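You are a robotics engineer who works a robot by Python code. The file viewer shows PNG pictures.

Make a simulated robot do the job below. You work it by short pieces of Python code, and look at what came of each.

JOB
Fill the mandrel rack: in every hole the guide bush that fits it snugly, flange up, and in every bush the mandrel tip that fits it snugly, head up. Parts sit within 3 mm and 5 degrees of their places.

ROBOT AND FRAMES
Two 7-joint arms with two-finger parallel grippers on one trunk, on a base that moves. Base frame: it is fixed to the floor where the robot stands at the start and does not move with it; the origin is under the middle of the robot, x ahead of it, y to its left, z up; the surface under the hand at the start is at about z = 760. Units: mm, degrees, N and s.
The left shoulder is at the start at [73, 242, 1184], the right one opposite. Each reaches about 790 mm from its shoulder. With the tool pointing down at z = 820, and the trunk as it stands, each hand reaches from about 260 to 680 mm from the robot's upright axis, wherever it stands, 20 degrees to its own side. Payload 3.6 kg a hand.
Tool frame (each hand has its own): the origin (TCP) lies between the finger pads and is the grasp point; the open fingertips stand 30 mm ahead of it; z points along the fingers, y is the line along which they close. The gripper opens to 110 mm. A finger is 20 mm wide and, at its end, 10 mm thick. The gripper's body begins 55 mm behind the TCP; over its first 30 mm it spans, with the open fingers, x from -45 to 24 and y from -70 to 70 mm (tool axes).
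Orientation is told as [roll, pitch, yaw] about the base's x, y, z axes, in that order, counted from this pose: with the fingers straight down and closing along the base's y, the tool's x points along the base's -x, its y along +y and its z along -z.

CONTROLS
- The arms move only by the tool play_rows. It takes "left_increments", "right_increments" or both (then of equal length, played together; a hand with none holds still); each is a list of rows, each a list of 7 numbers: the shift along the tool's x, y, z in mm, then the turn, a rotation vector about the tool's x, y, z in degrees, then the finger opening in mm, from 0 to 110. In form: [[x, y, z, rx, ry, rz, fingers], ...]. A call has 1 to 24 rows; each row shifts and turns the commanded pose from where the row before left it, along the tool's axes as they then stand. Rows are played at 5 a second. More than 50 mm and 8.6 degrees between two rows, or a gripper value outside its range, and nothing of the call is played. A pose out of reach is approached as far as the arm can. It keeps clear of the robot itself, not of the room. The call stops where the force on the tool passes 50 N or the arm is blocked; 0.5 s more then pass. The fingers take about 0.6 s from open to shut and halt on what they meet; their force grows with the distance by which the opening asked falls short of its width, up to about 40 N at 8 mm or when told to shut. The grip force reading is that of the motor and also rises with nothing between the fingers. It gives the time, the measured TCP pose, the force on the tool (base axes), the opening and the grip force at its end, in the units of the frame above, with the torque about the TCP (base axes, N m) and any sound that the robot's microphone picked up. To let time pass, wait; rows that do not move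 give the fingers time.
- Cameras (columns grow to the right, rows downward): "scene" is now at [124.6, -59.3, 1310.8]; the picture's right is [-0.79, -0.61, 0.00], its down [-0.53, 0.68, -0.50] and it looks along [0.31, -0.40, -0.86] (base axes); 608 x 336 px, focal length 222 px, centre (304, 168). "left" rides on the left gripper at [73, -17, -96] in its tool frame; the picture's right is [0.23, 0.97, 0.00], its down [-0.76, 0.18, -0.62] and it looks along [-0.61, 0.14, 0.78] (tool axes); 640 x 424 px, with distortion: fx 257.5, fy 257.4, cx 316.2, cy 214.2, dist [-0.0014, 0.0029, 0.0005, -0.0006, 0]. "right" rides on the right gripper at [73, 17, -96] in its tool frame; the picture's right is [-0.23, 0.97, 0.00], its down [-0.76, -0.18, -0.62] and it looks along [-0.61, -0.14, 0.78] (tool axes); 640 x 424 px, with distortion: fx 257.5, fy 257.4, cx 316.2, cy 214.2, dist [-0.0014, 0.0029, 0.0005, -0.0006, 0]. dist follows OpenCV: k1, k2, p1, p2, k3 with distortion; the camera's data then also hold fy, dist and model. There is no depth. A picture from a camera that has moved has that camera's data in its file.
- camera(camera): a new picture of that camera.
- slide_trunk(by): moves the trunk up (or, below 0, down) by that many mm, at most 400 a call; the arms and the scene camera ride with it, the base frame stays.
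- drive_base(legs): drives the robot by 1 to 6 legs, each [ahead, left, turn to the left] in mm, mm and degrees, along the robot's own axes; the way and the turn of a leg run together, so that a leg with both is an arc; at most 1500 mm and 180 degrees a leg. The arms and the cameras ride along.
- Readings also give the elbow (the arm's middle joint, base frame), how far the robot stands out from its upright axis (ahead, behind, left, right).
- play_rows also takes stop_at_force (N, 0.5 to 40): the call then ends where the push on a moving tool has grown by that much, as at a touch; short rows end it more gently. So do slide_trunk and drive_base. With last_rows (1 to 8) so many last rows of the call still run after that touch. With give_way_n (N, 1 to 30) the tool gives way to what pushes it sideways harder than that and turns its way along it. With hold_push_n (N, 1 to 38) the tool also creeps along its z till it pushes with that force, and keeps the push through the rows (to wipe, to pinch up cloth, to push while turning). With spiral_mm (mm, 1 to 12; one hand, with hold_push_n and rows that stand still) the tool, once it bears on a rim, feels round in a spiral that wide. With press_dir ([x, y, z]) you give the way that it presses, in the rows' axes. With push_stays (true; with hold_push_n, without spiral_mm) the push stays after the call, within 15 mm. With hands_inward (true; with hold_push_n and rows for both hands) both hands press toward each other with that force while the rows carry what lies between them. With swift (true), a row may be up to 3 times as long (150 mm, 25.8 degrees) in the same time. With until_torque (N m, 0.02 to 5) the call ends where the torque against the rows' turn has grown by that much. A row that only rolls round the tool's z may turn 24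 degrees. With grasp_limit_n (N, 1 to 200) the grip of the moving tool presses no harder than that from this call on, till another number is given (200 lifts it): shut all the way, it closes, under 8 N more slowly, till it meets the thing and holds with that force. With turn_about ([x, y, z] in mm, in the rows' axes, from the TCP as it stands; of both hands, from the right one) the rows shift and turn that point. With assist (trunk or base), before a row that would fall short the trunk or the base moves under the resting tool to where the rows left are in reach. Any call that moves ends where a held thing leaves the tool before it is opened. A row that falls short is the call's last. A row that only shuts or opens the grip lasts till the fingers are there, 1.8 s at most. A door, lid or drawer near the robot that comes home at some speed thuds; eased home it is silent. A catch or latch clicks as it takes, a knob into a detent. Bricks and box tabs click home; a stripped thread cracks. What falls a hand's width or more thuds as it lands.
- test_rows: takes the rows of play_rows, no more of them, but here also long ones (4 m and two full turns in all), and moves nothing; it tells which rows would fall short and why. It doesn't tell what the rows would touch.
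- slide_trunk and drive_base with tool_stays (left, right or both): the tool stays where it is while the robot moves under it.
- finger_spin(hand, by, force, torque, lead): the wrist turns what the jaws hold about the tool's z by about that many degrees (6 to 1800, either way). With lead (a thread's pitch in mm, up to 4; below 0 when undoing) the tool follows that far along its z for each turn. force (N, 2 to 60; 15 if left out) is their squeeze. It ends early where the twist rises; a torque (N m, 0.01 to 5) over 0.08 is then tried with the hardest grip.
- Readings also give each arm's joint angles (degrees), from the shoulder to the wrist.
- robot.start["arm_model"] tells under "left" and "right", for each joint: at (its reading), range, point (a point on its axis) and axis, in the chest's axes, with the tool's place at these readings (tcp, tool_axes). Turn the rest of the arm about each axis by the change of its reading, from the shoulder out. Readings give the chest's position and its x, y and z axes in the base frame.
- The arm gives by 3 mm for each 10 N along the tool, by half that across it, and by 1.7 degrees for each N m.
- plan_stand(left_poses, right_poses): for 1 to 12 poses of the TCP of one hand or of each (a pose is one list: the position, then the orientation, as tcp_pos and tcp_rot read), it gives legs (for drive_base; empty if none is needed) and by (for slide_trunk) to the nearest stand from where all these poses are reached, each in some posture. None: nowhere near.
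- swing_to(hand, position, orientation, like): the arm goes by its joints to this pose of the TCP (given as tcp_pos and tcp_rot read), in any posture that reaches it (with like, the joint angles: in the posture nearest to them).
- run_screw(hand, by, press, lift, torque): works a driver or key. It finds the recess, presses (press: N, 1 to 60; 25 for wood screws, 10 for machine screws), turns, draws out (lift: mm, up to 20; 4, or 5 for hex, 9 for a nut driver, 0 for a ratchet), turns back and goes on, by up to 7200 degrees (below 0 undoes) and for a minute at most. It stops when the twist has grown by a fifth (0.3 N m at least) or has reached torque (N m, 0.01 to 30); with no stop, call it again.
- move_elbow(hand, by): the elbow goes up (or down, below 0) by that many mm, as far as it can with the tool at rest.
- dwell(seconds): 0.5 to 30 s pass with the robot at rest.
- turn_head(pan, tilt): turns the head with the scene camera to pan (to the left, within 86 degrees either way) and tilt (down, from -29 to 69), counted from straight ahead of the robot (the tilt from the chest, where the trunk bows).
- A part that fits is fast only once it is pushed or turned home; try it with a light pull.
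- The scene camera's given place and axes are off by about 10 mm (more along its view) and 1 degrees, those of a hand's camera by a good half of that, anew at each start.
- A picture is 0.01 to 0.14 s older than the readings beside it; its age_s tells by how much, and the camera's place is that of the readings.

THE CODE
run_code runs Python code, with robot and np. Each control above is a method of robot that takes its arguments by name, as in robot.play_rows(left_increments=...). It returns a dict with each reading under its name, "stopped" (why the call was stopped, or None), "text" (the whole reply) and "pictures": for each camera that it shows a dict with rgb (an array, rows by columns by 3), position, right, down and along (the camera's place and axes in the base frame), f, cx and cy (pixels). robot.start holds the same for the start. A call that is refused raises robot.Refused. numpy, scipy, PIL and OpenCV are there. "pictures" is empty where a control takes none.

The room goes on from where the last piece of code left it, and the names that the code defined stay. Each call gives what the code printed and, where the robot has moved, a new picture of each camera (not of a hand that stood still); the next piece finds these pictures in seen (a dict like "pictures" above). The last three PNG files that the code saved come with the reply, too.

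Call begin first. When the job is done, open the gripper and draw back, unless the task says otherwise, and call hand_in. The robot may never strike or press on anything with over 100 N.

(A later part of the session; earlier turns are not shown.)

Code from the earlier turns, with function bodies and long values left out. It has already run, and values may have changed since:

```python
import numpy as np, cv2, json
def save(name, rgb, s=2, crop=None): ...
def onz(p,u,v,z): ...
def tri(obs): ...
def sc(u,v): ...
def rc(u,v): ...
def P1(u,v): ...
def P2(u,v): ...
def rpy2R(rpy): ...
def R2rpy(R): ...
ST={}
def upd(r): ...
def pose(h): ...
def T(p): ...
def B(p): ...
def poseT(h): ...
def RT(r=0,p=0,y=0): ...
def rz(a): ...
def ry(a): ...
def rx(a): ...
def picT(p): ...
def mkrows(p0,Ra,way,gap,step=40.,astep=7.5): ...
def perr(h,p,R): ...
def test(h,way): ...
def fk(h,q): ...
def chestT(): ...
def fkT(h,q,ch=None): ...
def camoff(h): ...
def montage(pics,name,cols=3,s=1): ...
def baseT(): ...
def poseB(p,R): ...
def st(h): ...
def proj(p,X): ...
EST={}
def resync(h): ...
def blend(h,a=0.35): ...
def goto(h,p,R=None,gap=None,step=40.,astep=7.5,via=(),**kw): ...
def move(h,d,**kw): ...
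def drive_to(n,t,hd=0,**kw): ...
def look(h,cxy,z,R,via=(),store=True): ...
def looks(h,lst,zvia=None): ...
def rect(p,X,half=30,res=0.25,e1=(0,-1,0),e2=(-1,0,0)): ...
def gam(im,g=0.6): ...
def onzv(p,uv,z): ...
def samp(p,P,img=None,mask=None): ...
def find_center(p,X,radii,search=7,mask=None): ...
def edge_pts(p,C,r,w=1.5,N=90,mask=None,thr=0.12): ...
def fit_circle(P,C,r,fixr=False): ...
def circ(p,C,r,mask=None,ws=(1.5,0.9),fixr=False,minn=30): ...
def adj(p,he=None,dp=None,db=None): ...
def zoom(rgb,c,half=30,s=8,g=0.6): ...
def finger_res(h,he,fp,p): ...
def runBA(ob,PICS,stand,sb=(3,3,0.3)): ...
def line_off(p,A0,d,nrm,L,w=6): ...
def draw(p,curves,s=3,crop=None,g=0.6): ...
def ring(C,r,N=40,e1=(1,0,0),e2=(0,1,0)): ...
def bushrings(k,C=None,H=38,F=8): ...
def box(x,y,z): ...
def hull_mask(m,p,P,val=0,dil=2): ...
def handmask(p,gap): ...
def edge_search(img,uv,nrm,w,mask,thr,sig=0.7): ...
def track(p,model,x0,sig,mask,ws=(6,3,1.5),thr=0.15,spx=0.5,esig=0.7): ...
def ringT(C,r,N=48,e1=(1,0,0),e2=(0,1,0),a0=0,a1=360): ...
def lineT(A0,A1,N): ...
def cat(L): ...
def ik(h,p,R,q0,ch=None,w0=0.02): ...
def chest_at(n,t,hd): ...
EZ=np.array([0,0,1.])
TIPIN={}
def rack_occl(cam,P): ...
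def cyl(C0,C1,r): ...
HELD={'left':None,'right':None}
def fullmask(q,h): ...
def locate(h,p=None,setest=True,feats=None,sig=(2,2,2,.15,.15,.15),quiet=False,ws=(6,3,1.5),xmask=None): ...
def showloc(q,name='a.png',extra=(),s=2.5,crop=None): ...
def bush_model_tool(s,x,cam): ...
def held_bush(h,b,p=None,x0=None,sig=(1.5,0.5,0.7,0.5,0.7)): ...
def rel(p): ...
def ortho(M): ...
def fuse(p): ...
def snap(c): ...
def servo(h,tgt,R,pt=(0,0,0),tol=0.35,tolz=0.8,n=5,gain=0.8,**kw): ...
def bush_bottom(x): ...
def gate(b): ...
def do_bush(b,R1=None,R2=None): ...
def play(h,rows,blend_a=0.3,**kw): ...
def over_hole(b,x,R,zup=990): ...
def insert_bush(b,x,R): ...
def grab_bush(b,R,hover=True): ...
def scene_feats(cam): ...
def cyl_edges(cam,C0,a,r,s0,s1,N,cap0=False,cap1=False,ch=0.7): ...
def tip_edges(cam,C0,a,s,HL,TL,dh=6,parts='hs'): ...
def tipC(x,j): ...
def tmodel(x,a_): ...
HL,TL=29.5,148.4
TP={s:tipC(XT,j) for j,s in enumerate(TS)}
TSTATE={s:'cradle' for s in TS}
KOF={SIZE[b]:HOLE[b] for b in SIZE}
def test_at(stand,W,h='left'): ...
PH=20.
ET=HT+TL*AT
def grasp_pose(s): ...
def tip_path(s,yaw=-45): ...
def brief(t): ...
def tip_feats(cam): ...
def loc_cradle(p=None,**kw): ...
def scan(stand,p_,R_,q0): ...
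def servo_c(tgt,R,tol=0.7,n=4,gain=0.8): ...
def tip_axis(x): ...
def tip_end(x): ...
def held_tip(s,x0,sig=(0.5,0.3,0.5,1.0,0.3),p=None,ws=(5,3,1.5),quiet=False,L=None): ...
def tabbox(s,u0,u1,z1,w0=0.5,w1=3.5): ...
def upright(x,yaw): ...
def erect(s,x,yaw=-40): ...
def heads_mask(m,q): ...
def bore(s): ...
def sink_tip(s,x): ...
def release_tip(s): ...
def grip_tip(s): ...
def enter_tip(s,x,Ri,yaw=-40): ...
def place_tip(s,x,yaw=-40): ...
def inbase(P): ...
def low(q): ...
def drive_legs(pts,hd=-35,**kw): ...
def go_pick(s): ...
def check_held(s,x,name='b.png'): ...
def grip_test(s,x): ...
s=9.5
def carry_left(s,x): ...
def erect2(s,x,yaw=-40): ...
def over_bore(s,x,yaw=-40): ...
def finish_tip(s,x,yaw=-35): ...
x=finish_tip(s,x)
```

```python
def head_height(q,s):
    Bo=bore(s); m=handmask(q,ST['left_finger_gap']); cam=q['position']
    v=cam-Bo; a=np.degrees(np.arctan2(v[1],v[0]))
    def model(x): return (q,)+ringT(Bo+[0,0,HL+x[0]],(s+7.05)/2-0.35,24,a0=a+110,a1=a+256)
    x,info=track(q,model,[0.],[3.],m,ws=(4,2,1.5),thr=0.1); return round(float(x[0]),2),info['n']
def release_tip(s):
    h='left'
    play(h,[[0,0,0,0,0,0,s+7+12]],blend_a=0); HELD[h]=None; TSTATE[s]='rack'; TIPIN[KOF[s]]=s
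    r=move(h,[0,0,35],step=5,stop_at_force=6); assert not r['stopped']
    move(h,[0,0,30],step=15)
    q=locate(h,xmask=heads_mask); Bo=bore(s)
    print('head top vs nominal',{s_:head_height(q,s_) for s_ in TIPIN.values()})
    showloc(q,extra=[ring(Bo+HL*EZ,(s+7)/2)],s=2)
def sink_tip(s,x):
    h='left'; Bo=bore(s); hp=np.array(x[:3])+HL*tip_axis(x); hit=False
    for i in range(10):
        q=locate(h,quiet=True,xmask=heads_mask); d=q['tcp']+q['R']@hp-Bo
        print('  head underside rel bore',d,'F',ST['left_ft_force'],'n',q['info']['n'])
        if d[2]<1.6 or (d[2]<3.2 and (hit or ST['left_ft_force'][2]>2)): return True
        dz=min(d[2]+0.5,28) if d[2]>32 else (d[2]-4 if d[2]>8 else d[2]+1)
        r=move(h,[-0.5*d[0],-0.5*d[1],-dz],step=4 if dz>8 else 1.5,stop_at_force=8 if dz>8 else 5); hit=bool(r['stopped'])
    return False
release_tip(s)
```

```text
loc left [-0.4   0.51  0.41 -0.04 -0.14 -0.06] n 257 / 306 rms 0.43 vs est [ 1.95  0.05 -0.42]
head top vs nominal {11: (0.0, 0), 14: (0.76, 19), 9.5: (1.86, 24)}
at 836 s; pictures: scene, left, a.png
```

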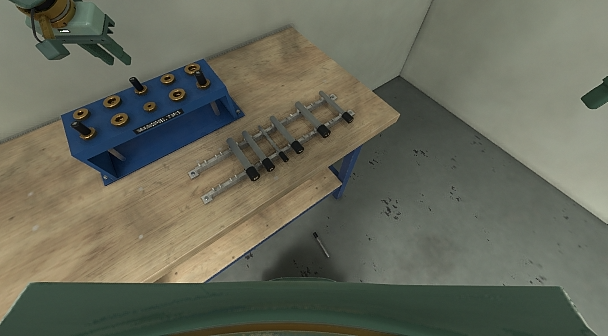

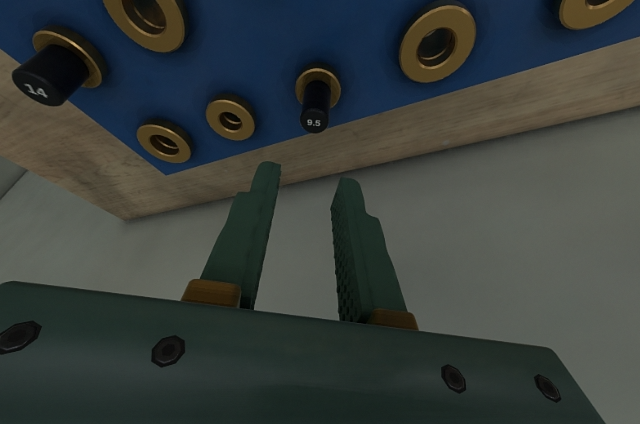

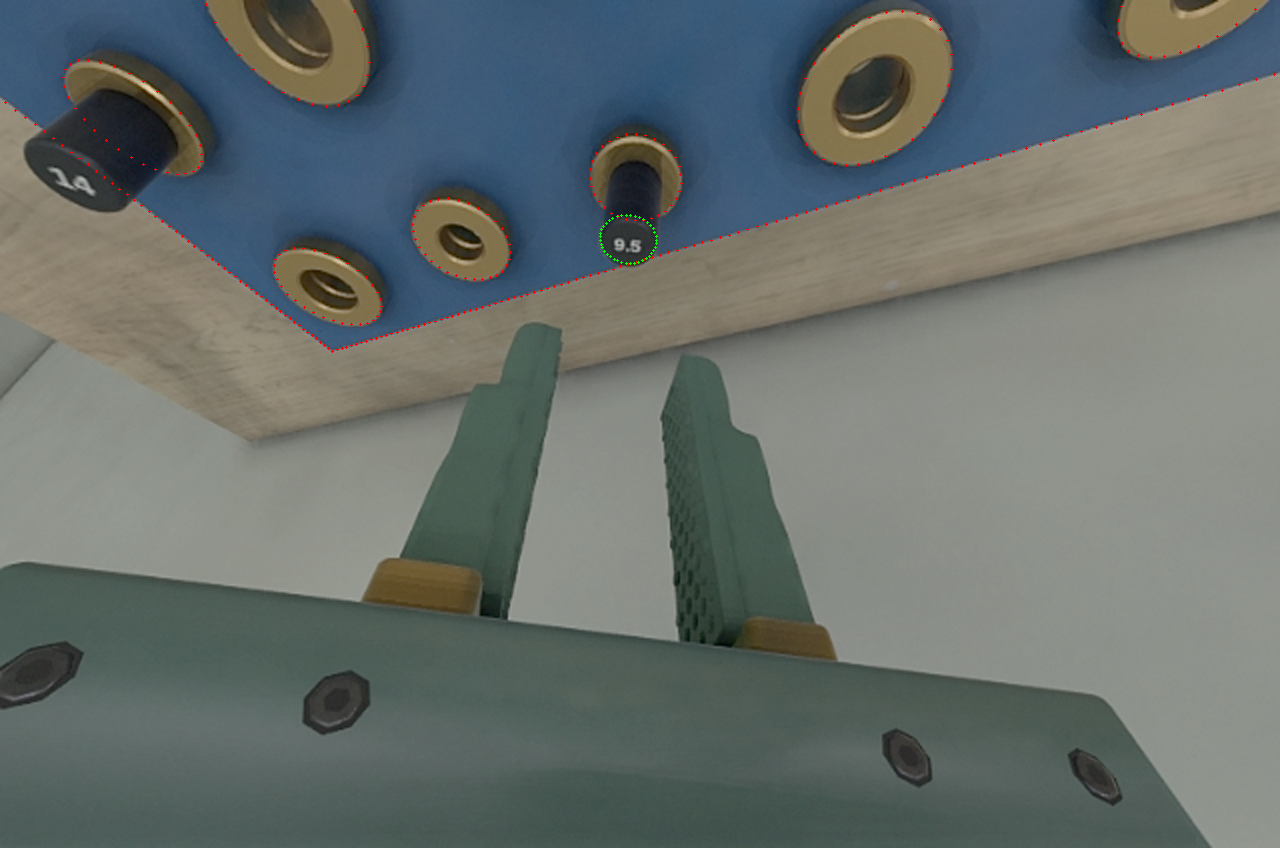

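```python
LOG=[]
def check_held(s,x,tag='',name='b.png'):
    x1,im,info=held_tip(s,x,sig=(1.5,0.3,1.5,2,0.3),quiet=True,ws=(7,4,2.5,1.5)); save(name,im,0.6)
    d=x1-x; print('  chk',tag,'t',ST['clock'],'d',d,'n',info['n'],'gap',ST['left_finger_gap']); LOG.append((s,tag,ST['clock'],d))
    assert info['n']>60 and np.linalg.norm(d[:3])<3 and abs(d[3])<2.5 and abs(ST['left_finger_gap']-(s+7.2))<0.9,'slip?'
    return x1
def carry_left(s,x):
    h='left'; C,a=TP[s]; g,Rg=grasp_pose(s); hp=np.array(x[:3])
    H=np.array([345.,C[1],836.])
    goto(h,H-Rg@hp,Rg,via=[(np.array([C[0],C[1],836.])-Rg@hp,Rg)],step=10); x=check_held(s,x,'lift')
    n0,t0,hd=baseT(); dt=60-C[1]
    drive_legs([(n0,t0+dt)],hd); x=check_held(s,x,'drive left')
    move(h,[0,0,-25],step=10)
    n0,t0,hd=baseT(); drive_legs([(-85,t0)],hd)
    return check_held(s,x,'drive ahead')
def over_bore(s,x,yaw=-40):
    h='left'; Ri=upright(x,yaw); et=tip_end(x); E=EST[h][0]+EST[h][1]@et; Bo=bore(s)
    W=[(np.array([605,E[1]-20,E[2]])-Ri@et,Ri),(np.array([605,E[1]-20,948])-Ri@et,Ri)]
    t=test(h,W); assert 'every' in t,t
    goto(h,*W[0],step=20); x=check_held(s,x,'shift')
    goto(h,*W[1],step=12); x=check_held(s,x,'raise')
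    n0,t0,hd=baseT(); sh=fkT(h,ST['left_joint angles'])[2][1]; wr=Bo-Ri@et-190*Ri[:,2]
    d=wr[:2]-sh[:2]; tb=max(t0+d[1]+130,-270)
    drive_legs([(n0,tb)],hd); x=check_held(s,x,'drive right')
    et=tip_end(x); W=[(np.array([*Bo[:2],948])-Ri@et,Ri),(Bo+[0,0,25]-Ri@et,Ri)]
    t=test(h,W+[(Bo+[0,0,HL-TL]-Ri@et,Ri)]); assert 'every' in t,t
    goto(h,*W[1],via=W[:1],step=20); x=check_held(s,x,'over')
    x,im,info=held_tip(s,x,sig=(0.5,0.3,0.5,1.0,0.3)); assert info['n']>60
    Ri=upright(x,yaw)
    q,e=servo(h,Bo+[0,0,25],Ri,tip_end(x),tol=1.0,tolz=2,n=2,xmask=heads_mask)
    return x,Ri,q,im
s=15.5
q=go_pick(s); x=grip_tip(s); x=grip_test(s,x)
x=carry_left(s,x); x=erect2(s,x,-35)
```

```text
base [-232.63 -631.1   -35.7 ]
[67.1, 35.5, -107.1, 111.3, 50.9, -145.0, 0.8]
loc left [-0.43  0.73  0.01 -0.06 -0.31 -0.14] n 237 / 258 rms 0.38 vs est [-0.72  0.71  0.23]
  servo 0 e [-0.3   2.12  1.13] ang [-0.15 -0.07 -0.15] n 219 rms 0.39
  servo 1 e [0.46 0.38 0.51] ang [-0.15 -0.05 -0.16] n 221 rms 0.37
  servo 0 e [ 1.74 -0.34 -1.62] ang [-0.2  -0.07 -0.18] n 162 rms 0.39
  servo 1 e [ 0.03 -0.24 -0.25] ang [-0.2  -0.07 -0.19] n 166 rms 0.4
F [-0.1, 0.2, 0.6]
gap 22.5 head 22.5 grip 39.6 F [-1.0, 0.1, 1.6] [0.01, 0.0, -0.04]
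loc left [-0.32  0.24 -0.19 -0.05 -0.3  -0.05] n 144 / 172 rms 0.45 vs est [ 0.05 -0.28  0.1 ]
by scene [-4.44 -0.03  5.81] 19.964669784854163 0.1923894618103924
held 15.5 [-4.32 -0.04  5.82 19.8   0.23] end [ 45.94   0.56 145.45] n 111 115 rms 0.27 gap 22.5
F [-0.04, 0.07, -2.69] [0.06, 0.19, 0.02] gap 22.5
held 15.5 [-4.26 -0.03  5.73 19.75  0.19] end [ 45.9    0.47 145.39] n 111 112 rms 0.22 gap 22.5
F [0.1, -0.19, -2.82] [0.05, 0.16, 0.02] gap 22.5
held 15.5 [-4.24 -0.11  5.67 19.74  0.2 ] end [ 45.87   0.42 145.35] n 101 112 rms 0.34 gap 22.5
  chk  t 874.3 d [ 0.06  0.   -0.07 -0.06 -0.07] n 106 gap 22.5
  chk lift t 876.9 d [-0.04 -0.   -0.03 -0.03 -0.02] n 116 gap 22.5
base [-246.76  166.81  -35.6 ]
  chk drive left t 883.3 d [ 0.01 -0.    0.01 -0.02  0.01] n 116 gap 22.5
base [-88.2  169.72 -35.3 ]
  chk drive ahead t 887.9 d [-0.05  0.04  0.09  0.01 -0.02] n 107 gap 22.5
  chk  t 895.6 d [ 0.12 -0.02  0.15  0.01 -0.16] n 107 gap 22.5
at 896 s; pictures: scene, right, left, a.png, b.png
```

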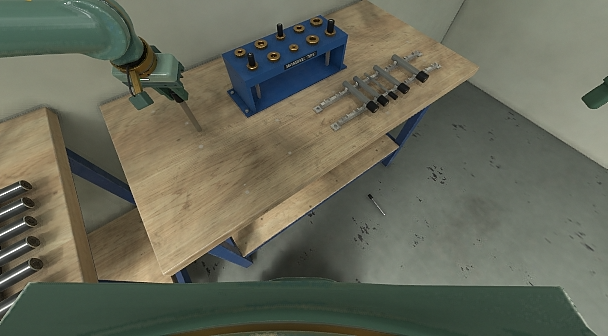

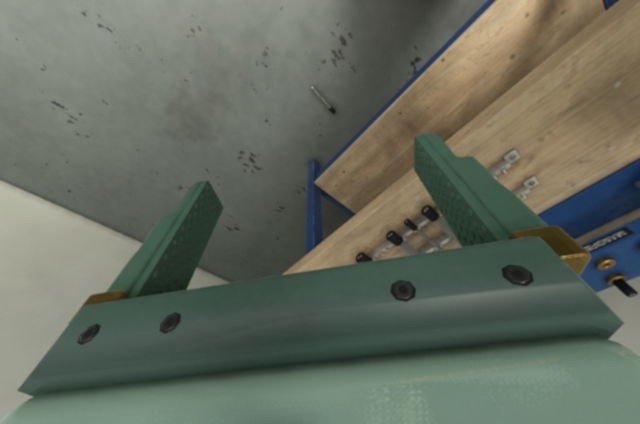

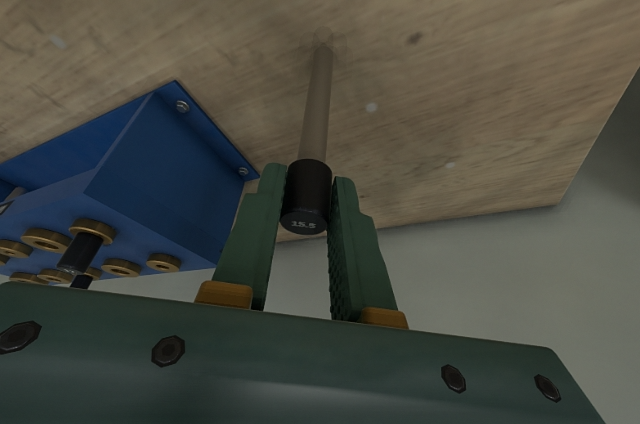

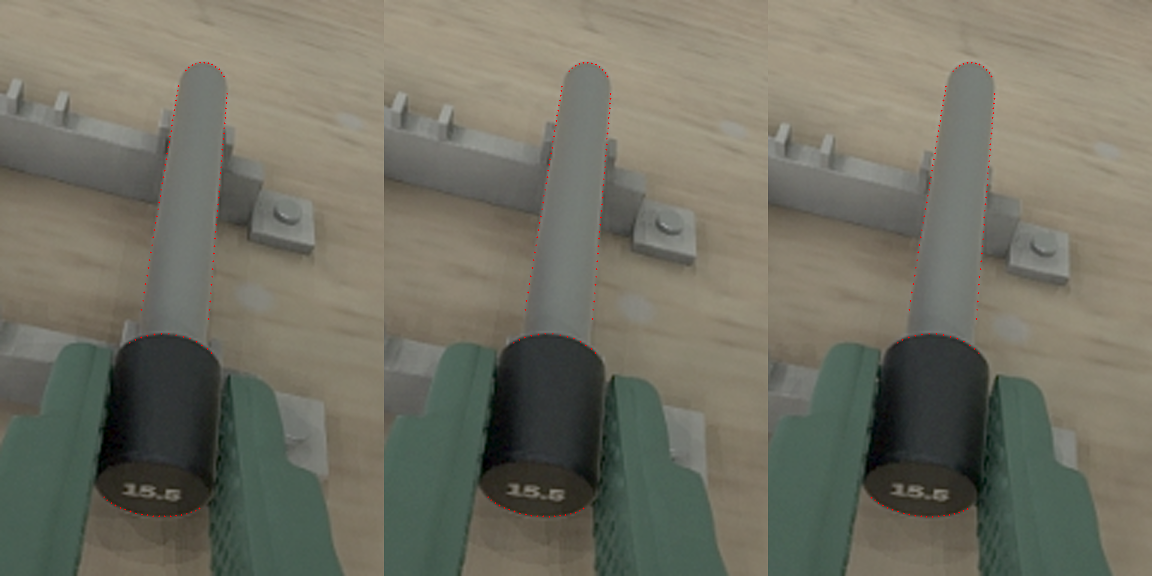

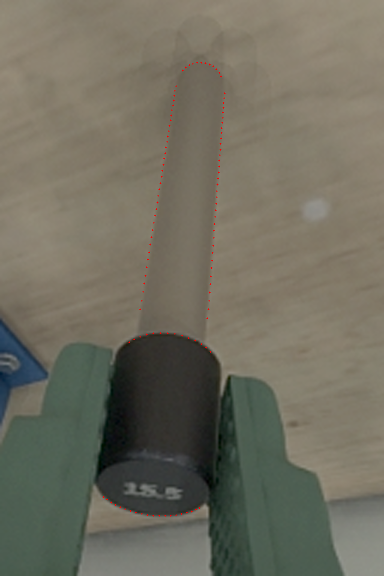

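```python
x=finish_tip(s,x)
```

```text
chk shift t 897.5 d [ 0.    0.03 -0.01  0.04 -0.01] n 116 gap 22.5
  chk raise t 901.1 d [ 0.08 -0.   -0.13 -0.06 -0.01] n 114 gap 22.5
base [ -77.95 -270.5   -35.7 ]
  chk drive right t 906.0 d [ 0.12 -0.   -0.15 -0.04  0.02] n 110 gap 22.5
  chk over t 908.4 d [-0.13 -0.03  0.14  0.12  0.04] n 104 gap 22.5
held 15.5 [-4.07 -0.09  5.66 19.71 -0.02] end [ 45.98  -0.14 145.37] n 103 112 rms 0.38 gap 22.5
  servo 0 e [-0.41 -0.7  -0.54] ang [-0.05  0.03  0.02] n 172 rms 0.19
  servo 0 e [-0.75 -0.54 -1.56] ang [-0.09  0.05  0.  ] n 182 rms 0.23
  servo 1 e [-0.06  0.11 -1.02] ang [-0.08  0.04  0.02] n 179 rms 0.26
end rel bore [ 0.19 -0.09 -8.99] F [0.0, 0.0, -3.0]
  head underside rel bore [  0.14  -0.04 109.99] F [1.0, -0.8, -2.7] n 191
  head underside rel bore [-1.1  -0.08 82.41] F [1.3, -0.5, -3.1] n 174
  head underside rel bore [-0.77 -0.34 54.47] F [1.3, 1.2, -2.5] n 165
  head underside rel bore [-0.07 -0.62 27.05] F [0.7, 2.6, -1.9] n 149
  head underside rel bore [-0.74 -0.55  4.9 ] F [0.7, -0.6, -2.9] n 121
STOPPED left stopped in row 4 (left hand): the force on the tool changed by as much as was asked; the commanded pose now lies on the row's line, as far along as the tool got
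  head underside rel bore [-0.46  0.42  1.75] F [1.0, -0.3, -0.9] n 128
loc left [-0.47  1.03 -0.49  0.05 -0.14  0.09] n 180 / 208 rms 0.42 vs est [ 0.42 -2.83  0.32]
head top vs nominal {11: (0.0, 0), 14: (0.85, 19), 9.5: (1.95, 22), 15.5: (1.53, 24)}
at 931 s; pictures: scene, right, left, b.png, a.png
```

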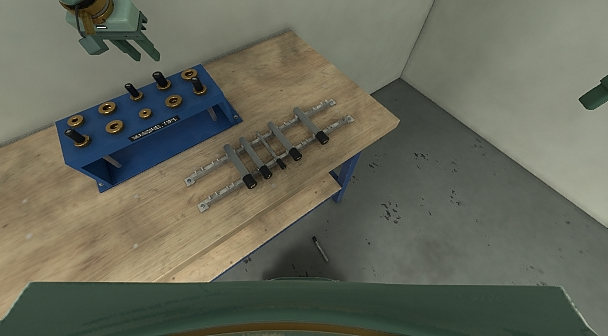

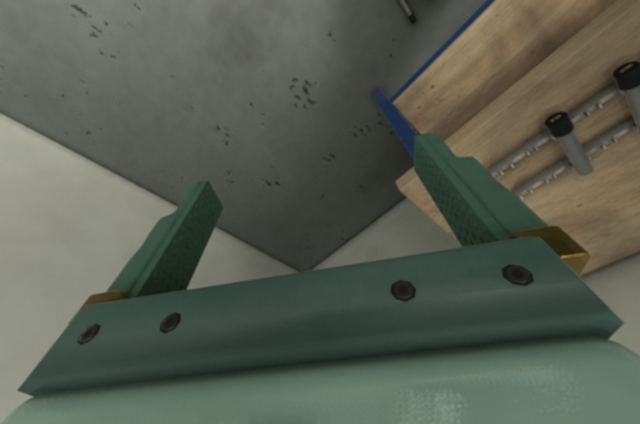

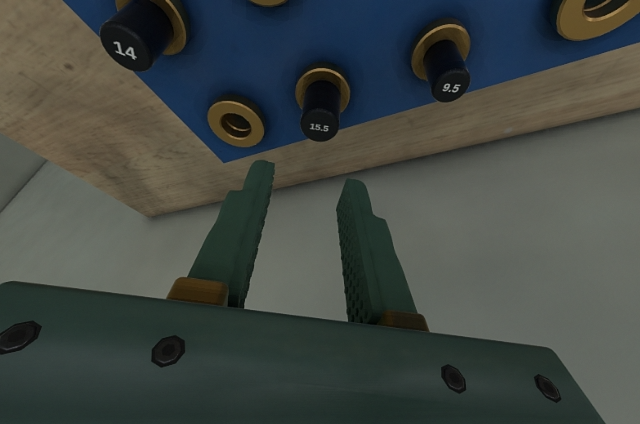

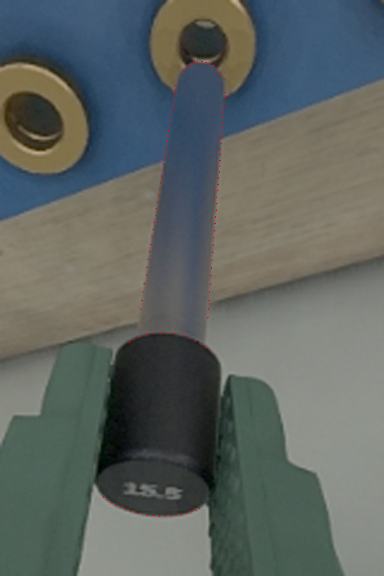

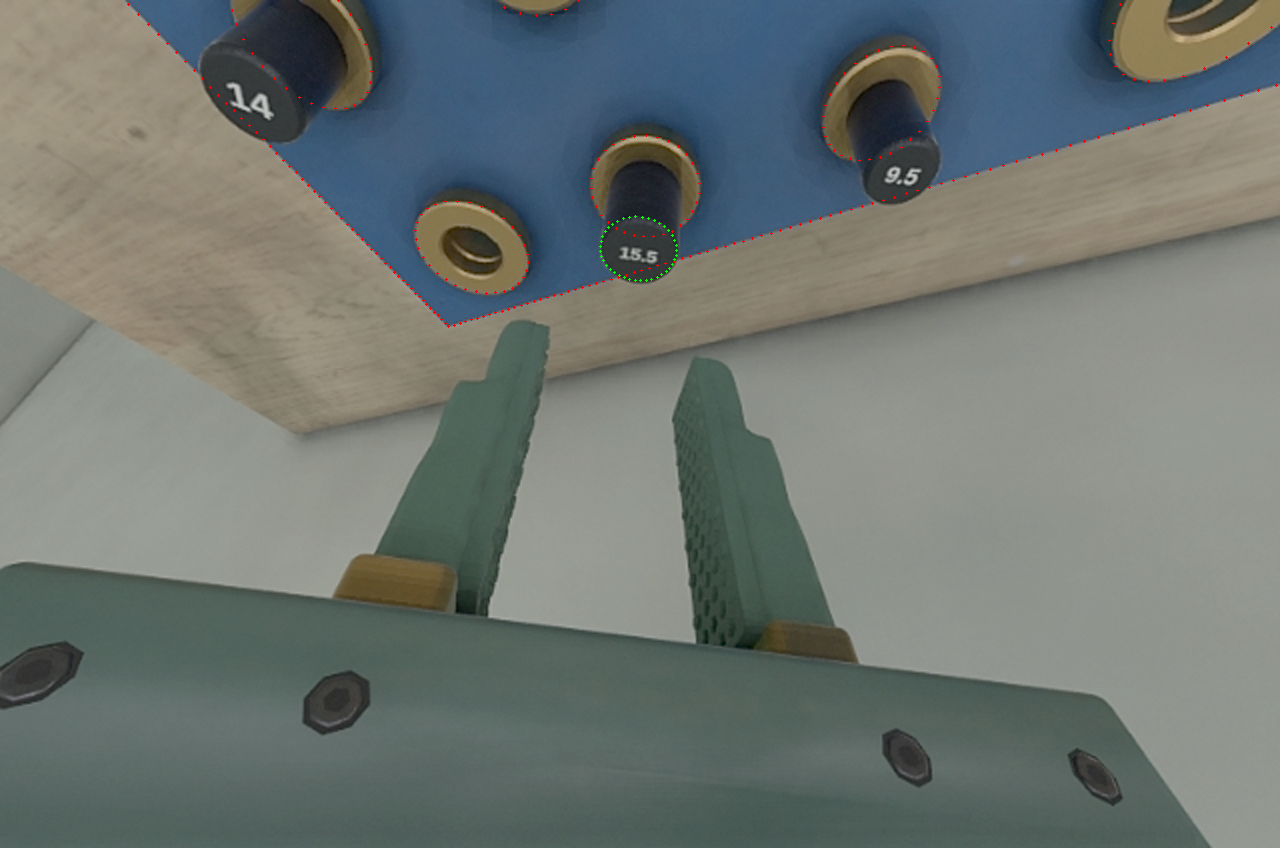

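```python
s=18.5
q=go_pick(s); x=grip_tip(s); x=grip_test(s,x)
```

```text
base [-243.2  -447.16  -35.5 ]
[75.1, 31.4, -116.9, 109.3, 58.2, -143.5, 7.6]
loc left [-0.78 -0.47  0.22 -0.01 -0.38 -0.02] n 400 / 421 rms 0.37 vs est [-0.59 -0.73  0.85]
  servo 0 e [-1.55  2.07  1.51] ang [-0.27 -0.08 -0.37] n 395 rms 0.43
  servo 1 e [ 0.05 -0.26  0.02] ang [-0.26 -0.07 -0.4 ] n 401 rms 0.41
  servo 0 e [0.36 1.04 0.41] ang [0.04 0.35 0.04] n 356 rms 0.45
  servo 1 e [ 0.27 -0.12 -0.15] ang [0.04 0.39 0.03] n 359 rms 0.45
F [-0.6, -0.2, -0.1]
gap 25.9 head 25.5 grip 40.2 F [0.1, 0.2, -0.3] [-0.02, -0.05, -0.02]
loc left [-0.67 -0.85 -0.3   0.01 -0.24 -0.09] n 356 / 405 rms 0.45 vs est [ 0.13 -0.19 -0.27]
by scene [-3.99 -0.06  5.79] 19.604807979771603 -0.014865144375555799
held 18.5 [-3.83 -0.06  5.77 19.5  -0.02] end [ 45.71  -0.11 145.66] n 106 116 rms 0.34 gap 25.9
F [-0.32, 0.04, -3.55] [0.1, 0.23, 0.0] gap 25.9
held 18.5 [-3.79 -0.09  5.71 19.47 -0.02] end [ 45.68  -0.14 145.62] n 100 111 rms 0.35 gap 25.9
F [0.15, 0.28, -3.12] [0.06, 0.24, -0.02] gap 25.9
held 18.5 [-3.72 -0.05  5.57 19.43 -0.02] end [ 45.64  -0.1  145.52] n 107 116 rms 0.35 gap 25.9
  chk  t 968.7 d [ 0.03  0.01 -0.03 -0.1  -0.02] n 96 gap 25.9
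at 969 s; pictures: scene, right, left, a.png, b.png
```

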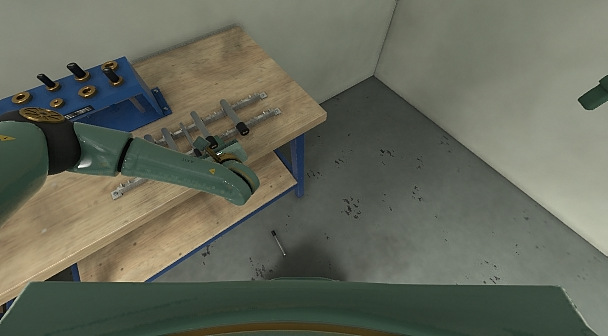

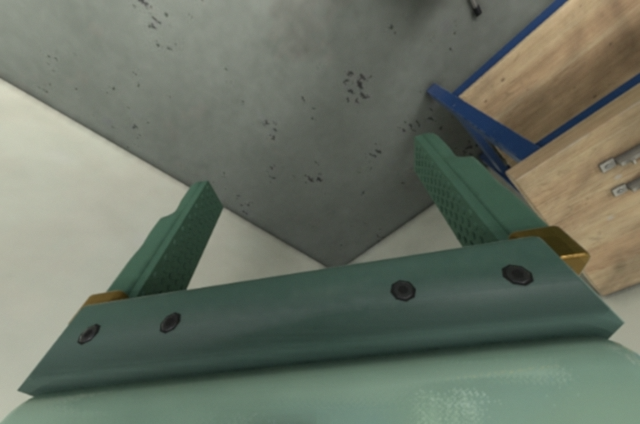

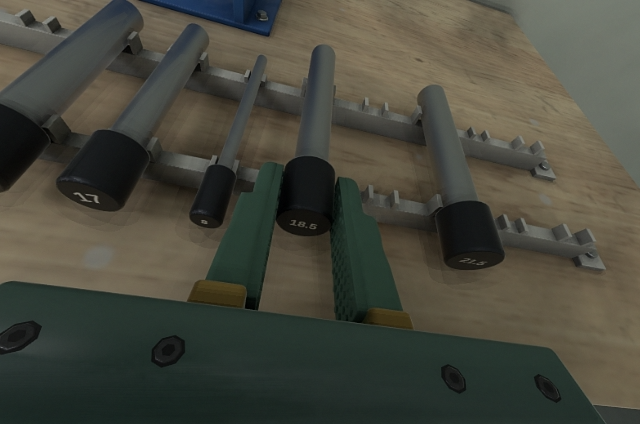

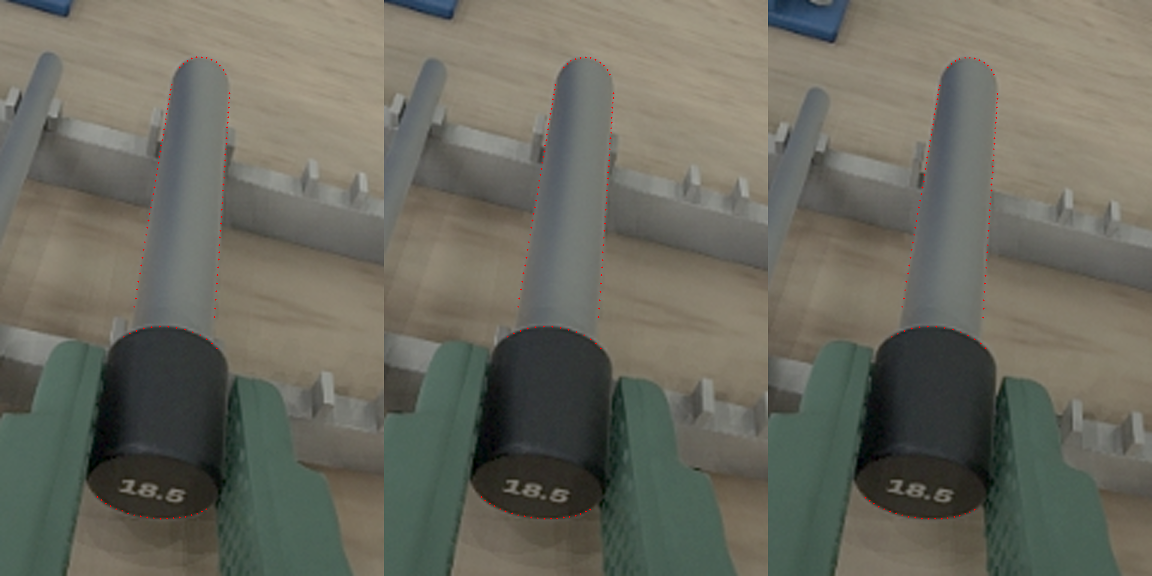

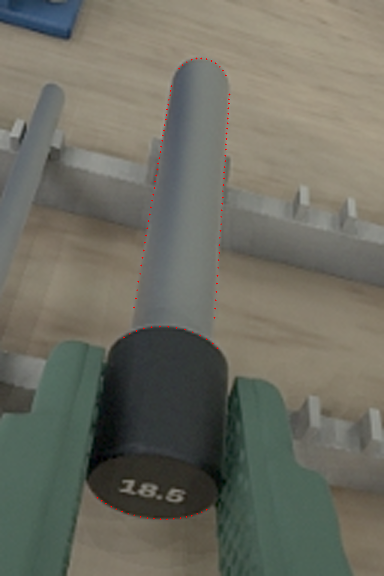

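```python
x=carry_left(s,x); x=erect2(s,x,-35); x=finish_tip(s,x)
```

```text
chk lift t 971.2 d [-0.06 -0.03 -0.01  0.01 -0.02] n 117 gap 25.9
base [-239.31  151.59  -34.8 ]
  chk drive left t 976.4 d [-0.   -0.01  0.04 -0.03  0.03] n 117 gap 25.9
base [-83.2  148.01 -34.4 ]
  chk drive ahead t 980.8 d [-0.03 -0.02  0.07 -0.03  0.03] n 109 gap 25.9
  chk  t 988.5 d [ 0.14 -0.    0.2  -0.02 -0.07] n 103 gap 25.9
  chk shift t 990.2 d [ 0.03  0.06 -0.06  0.05 -0.03] n 105 gap 25.9
  chk raise t 993.8 d [ 0.07 -0.01 -0.13 -0.04 -0.  ] n 116 gap 25.9
base [ -90.41 -183.32  -34.6 ]
  chk drive right t 997.8 d [ 0.13 -0.01 -0.15 -0.09 -0.  ] n 107 gap 25.9
  chk over t 1000.3 d [-0.15  0.04  0.15  0.17  0.01] n 111 gap 25.9
held 18.5 [-3.56 -0.03  5.64 19.36 -0.07] end [ 45.63  -0.22 145.65] n 110 113 rms 0.31 gap 25.9
  servo 0 e [-1.18 -0.24 -1.99] ang [ 0.09 -0.17 -0.05] n 287 rms 0.29
  servo 1 e [ 0.12 -0.4  -1.14] ang [ 0.1  -0.15 -0.05] n 303 rms 0.28
  servo 0 e [0.4  0.73 0.87] ang [ 0.09 -0.16 -0.02] n 305 rms 0.32
  servo 1 e [ 0.34  0.5  -0.32] ang [ 0.09 -0.17 -0.04] n 301 rms 0.32
  servo 2 e [ 0.36  0.5  -0.26] ang [ 0.09 -0.17 -0.03] n 303 rms 0.33
  servo 3 e [-0.92 -0.91  0.07] ang [ 0.1  -0.15 -0.03] n 293 rms 0.33
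  servo 4 e [-0.35 -0.29  1.05] ang [ 0.1  -0.18 -0.02] n 306 rms 0.32
  servo 5 e [ 1.05 -0.23 -0.14] ang [ 0.09 -0.18 -0.03] n 299 rms 0.33
  servo 6 e [-0.37 -0.7  -0.06] ang [ 0.09 -0.17 -0.03] n 300 rms 0.32
end rel bore [-0.47 -0.   -7.71] F [0.4, -0.9, -2.8]
  head underside rel bore [ -0.23   0.23 111.23] F [0.2, 0.0, -4.4] n 303
  head underside rel bore [ 0.29 -0.47 81.84] F [0.4, 0.0, -2.7] n 268
  head underside rel bore [ 0.27 -0.04 54.97] F [0.1, -0.8, -3.6] n 263
  head underside rel bore [ 0.28 -0.21 26.81] F [0.3, -0.4, -3.6] n 212
  head underside rel bore [-0.13  0.69  3.87] F [0.1, -0.5, -4.3] n 187
  head underside rel bore [0.02 0.23 1.44] F [1.3, 1.8, 0.7] n 157
loc left [-0.63  1.01 -0.19  0.05 -0.29  0.1 ] n 268 / 305 rms 0.42 vs est [-0.36  0.12 -2.01]
head top vs nominal {11: (0.0, 0), 14: (0.0, 0), 9.5: (1.59, 24), 15.5: (1.08, 24), 18.5: (1.04, 24)}
at 1029 s; pictures: scene, right, left, b.png, a.png
```

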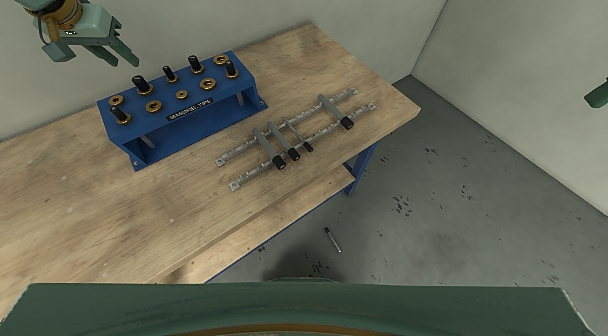

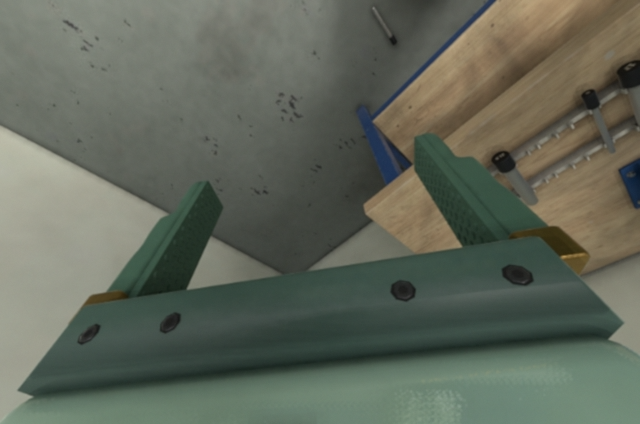

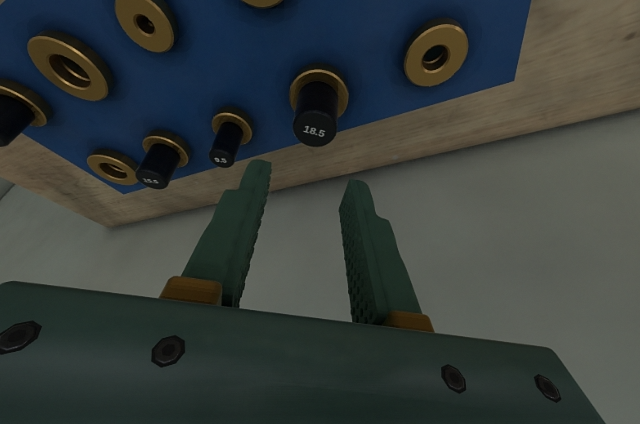

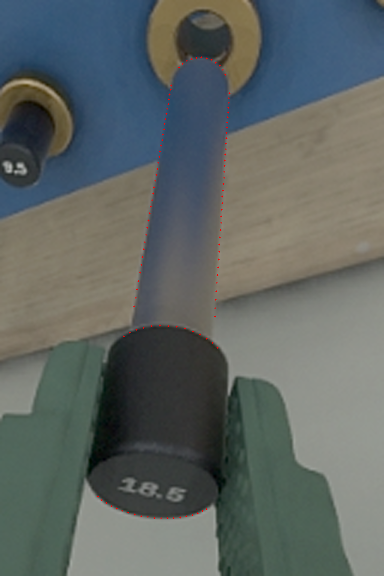

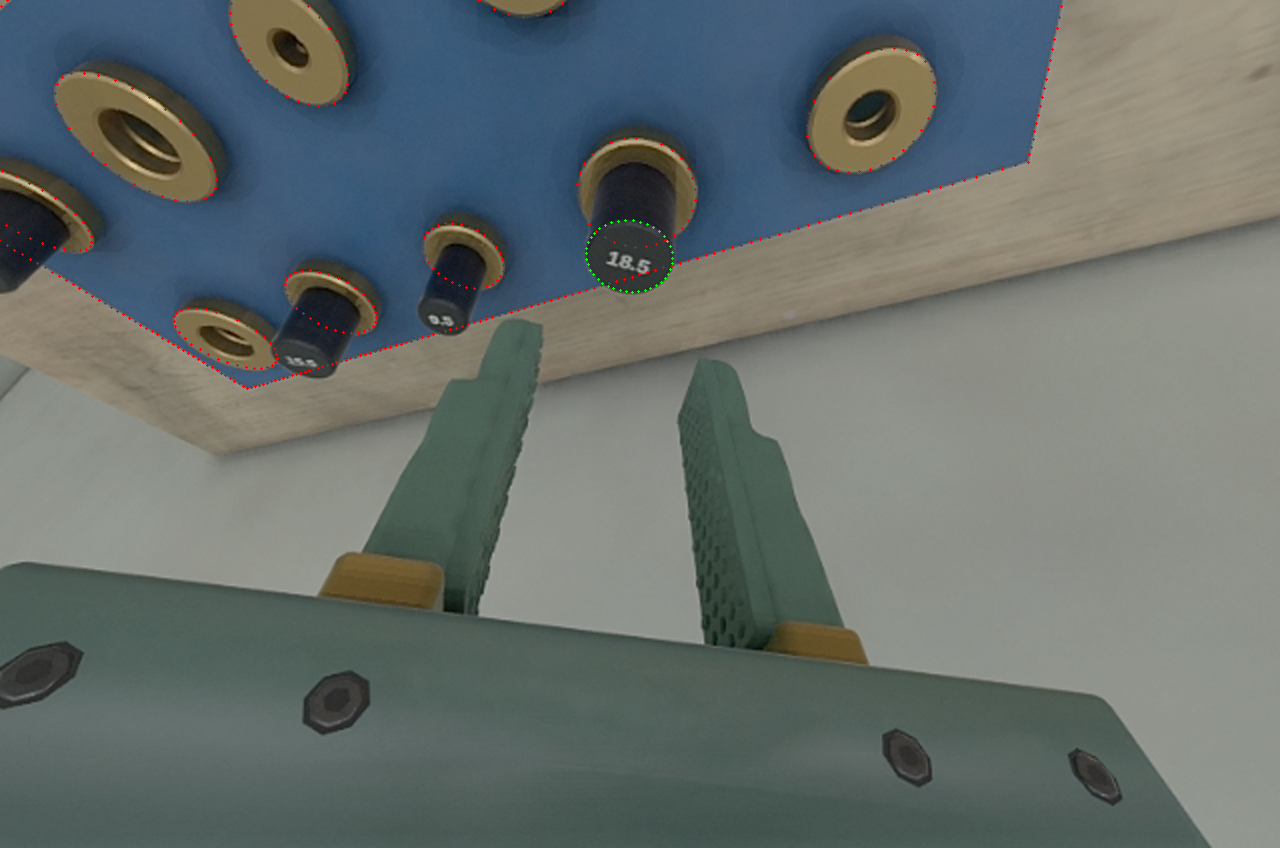

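```python
s=21.5
q=go_pick(s); x=grip_tip(s); x=grip_test(s,x)
```

```text
base [-237.13 -543.07  -35.2 ]
[84.3, 27.7, -127.0, 112.4, 69.6, -146.5, 18.8]
loc left [-0.42  0.44  0.43 -0.03 -0.22 -0.08] n 217 / 246 rms 0.43 vs est [-0.09 -0.6   0.76]
  servo 0 e [0.8  0.56 1.46] ang [ 0.2   0.01 -0.  ] n 200 rms 0.43
  servo 1 e [ 0.33 -0.78  0.74] ang [ 0.19  0.06 -0.01] n 202 rms 0.43
  servo 0 e [ 1.2   0.33 -1.73] ang [ 0.22  0.02 -0.03] n 140 rms 0.46
  servo 1 e [ 0.44 -0.29 -0.31] ang [ 0.2  -0.01 -0.  ] n 139 rms 0.46
F [0.8, -0.2, -0.3]
gap 28.5 head 28.5 grip 39.7 F [-0.1, 1.1, 1.9] [0.03, 0.02, 0.05]
loc left [ 0.22  0.29  0.46 -0.03 -0.22 -0.13] n 121 / 152 rms 0.48 vs est [ 0.03 -0.28 -0.07]
by scene [-4.19  0.    6.19] 20.01025451698006 0.038582999634210385
held 21.5 [-4.    0.03  6.06 19.85  0.06] end [ 46.38   0.18 145.65] n 101 111 rms 0.37 gap 28.5
F [0.07, 0.59, -5.0] [0.12, 0.28, 0.08] gap 28.5
held 21.5 [-3.94  0.04  5.97 19.81  0.04] end [ 46.35   0.16 145.59] n 99 109 rms 0.37 gap 28.5
F [-0.09, -0.09, -4.98] [0.13, 0.32, 0.02] gap 28.5
held 21.5 [-3.88  0.07  5.83 19.75  0.02] end [ 46.28   0.12 145.5 ] n 93 108 rms 0.41 gap 28.5
  chk  t 1067.3 d [ 0.01 -0.    0.   -0.08 -0.05] n 102 gap 28.6
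at 1067 s; pictures: scene, right, left, a.png, b.png
```

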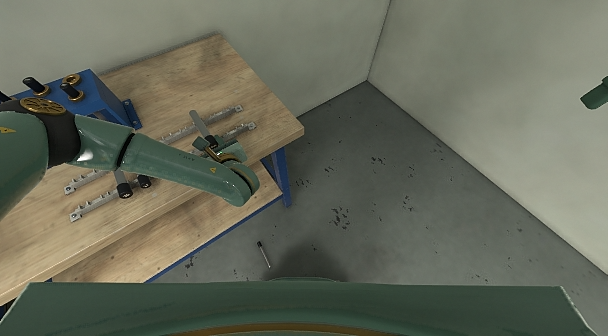

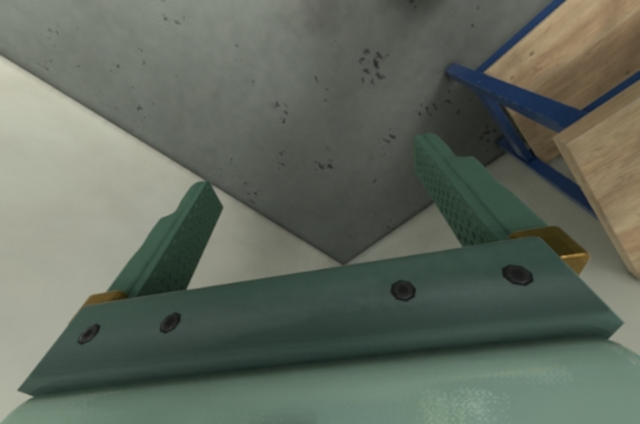

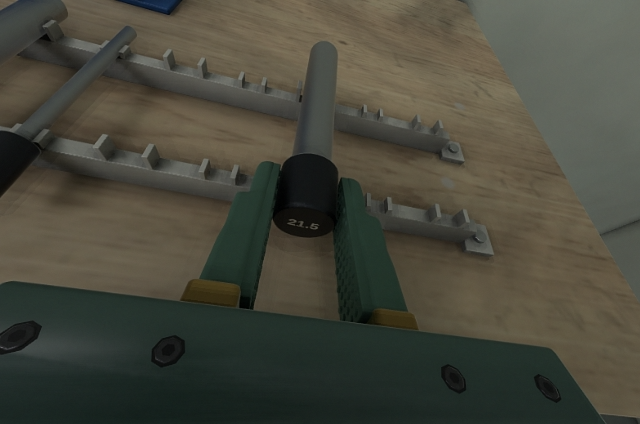

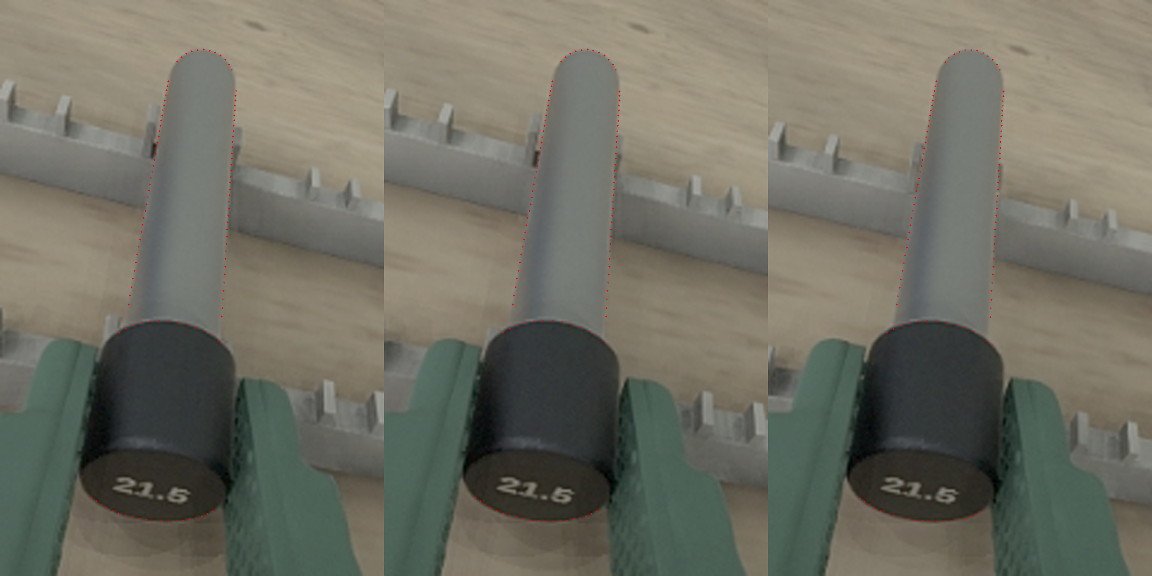

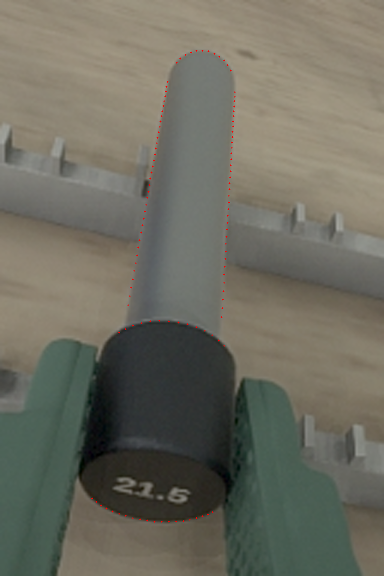

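```python
x=carry_left(s,x); x=erect2(s,x,-30); x=finish_tip(s,x,-30)
```

```text
chk lift t 1069.9 d [-0.01 -0.07 -0.06 -0.05  0.01] n 115 gap 28.6
base [-225.8   148.85  -33.6 ]
  chk drive left t 1075.8 d [-0.02 -0.04  0.02 -0.    0.01] n 117 gap 28.6
base [-84.56 154.58 -33.9 ]
  chk drive ahead t 1080.0 d [-0.01 -0.04  0.05 -0.04  0.01] n 111 gap 28.6
  chk  t 1087.9 d [ 0.28  0.03  0.08 -0.12 -0.14] n 95 gap 28.6
  chk shift t 1089.5 d [-0.04  0.    0.    0.12  0.04] n 103 gap 28.6
  chk raise t 1093.3 d [ 0.07  0.02 -0.09 -0.03 -0.01] n 115 gap 28.6
base [ -80.8  -272.51  -34.1 ]
  chk drive right t 1098.2 d [ 0.06 -0.02 -0.07 -0.05 -0.02] n 114 gap 28.6
  chk over t 1100.2 d [-0.04 -0.    0.01  0.16 -0.01] n 107 gap 28.6
held 21.5 [-3.59 -0.05  5.77 19.67 -0.15] end [ 46.35  -0.43 145.51] n 106 114 rms 0.37 gap 28.6
  servo 0 e [-1.31 -0.12 -0.1 ] ang [ 0.02 -0.08 -0.11] n 112 rms 0.2
  servo 1 e [-0.13  0.05  0.34] ang [ 0.03 -0.11 -0.1 ] n 112 rms 0.17
  servo 0 e [-0.4  -0.17 -1.51] ang [-0.06 -0.03 -0.18] n 121 rms 0.28
  servo 1 e [ 0.79  0.12 -0.56] ang [-0.1  -0.04 -0.2 ] n 126 rms 0.27
  servo 2 e [ 0.59  0.04 -0.05] ang [-0.1  -0.04 -0.19] n 124 rms 0.29
  servo 3 e [-0.28  0.46  0.12] ang [-0.07 -0.1  -0.17] n 119 rms 0.28
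  servo 4 e [-0.46  0.34 -0.58] ang [-0.1  -0.05 -0.2 ] n 120 rms 0.28
  servo 5 e [-0.61  0.26 -0.11] ang [-0.12 -0.05 -0.21] n 118 rms 0.28
  servo 6 e [0.48 0.47 0.49] ang [-0.01 -0.08 -0.14] n 123 rms 0.29
end rel bore [-0.    0.22 -8.94] F [-0.2, -0.5, -4.8]
  head underside rel bore [  0.28   0.2  109.83] F [-0.3, -0.2, -4.2] n 125
  head underside rel bore [-0.79  0.43 82.49] F [0.3, 0.2, -5.3] n 116
  head underside rel bore [-0.16 -0.27 53.09] F [-1.6, 0.6, -5.4] n 120
  head underside rel bore [-0.47  0.36 25.85] F [-1.7, -1.2, -4.5] n 111
  head underside rel bore [-0.45  0.48  2.96] F [-2.8, -1.7, -5.5] n 88
  head underside rel bore [-0.48  0.48  1.67] F [0.5, -0.6, -1.2] n 86
STOPPED left stopped in row 2 (left hand): the force on the tool changed by as much as was asked; the commanded pose now lies on the row's line, as far along as the tool got
  head underside rel bore [-0.51  0.42  1.72] F [0.3, -1.0, -1.1] n 87
loc left [-0.57  0.31 -0.01  0.15 -0.28  0.12] n 125 / 133 rms 0.32 vs est [ 1.33 -1.37 -0.92]
head top vs nominal {11: (0.0, 0), 14: (0.0, 0), 9.5: (1.65, 10), 15.5: (1.42, 24), 18.5: (0.0, 0), 21.5: (1.35, 20)}
at 1128 s; pictures: scene, right, left, b.png, a.png
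```

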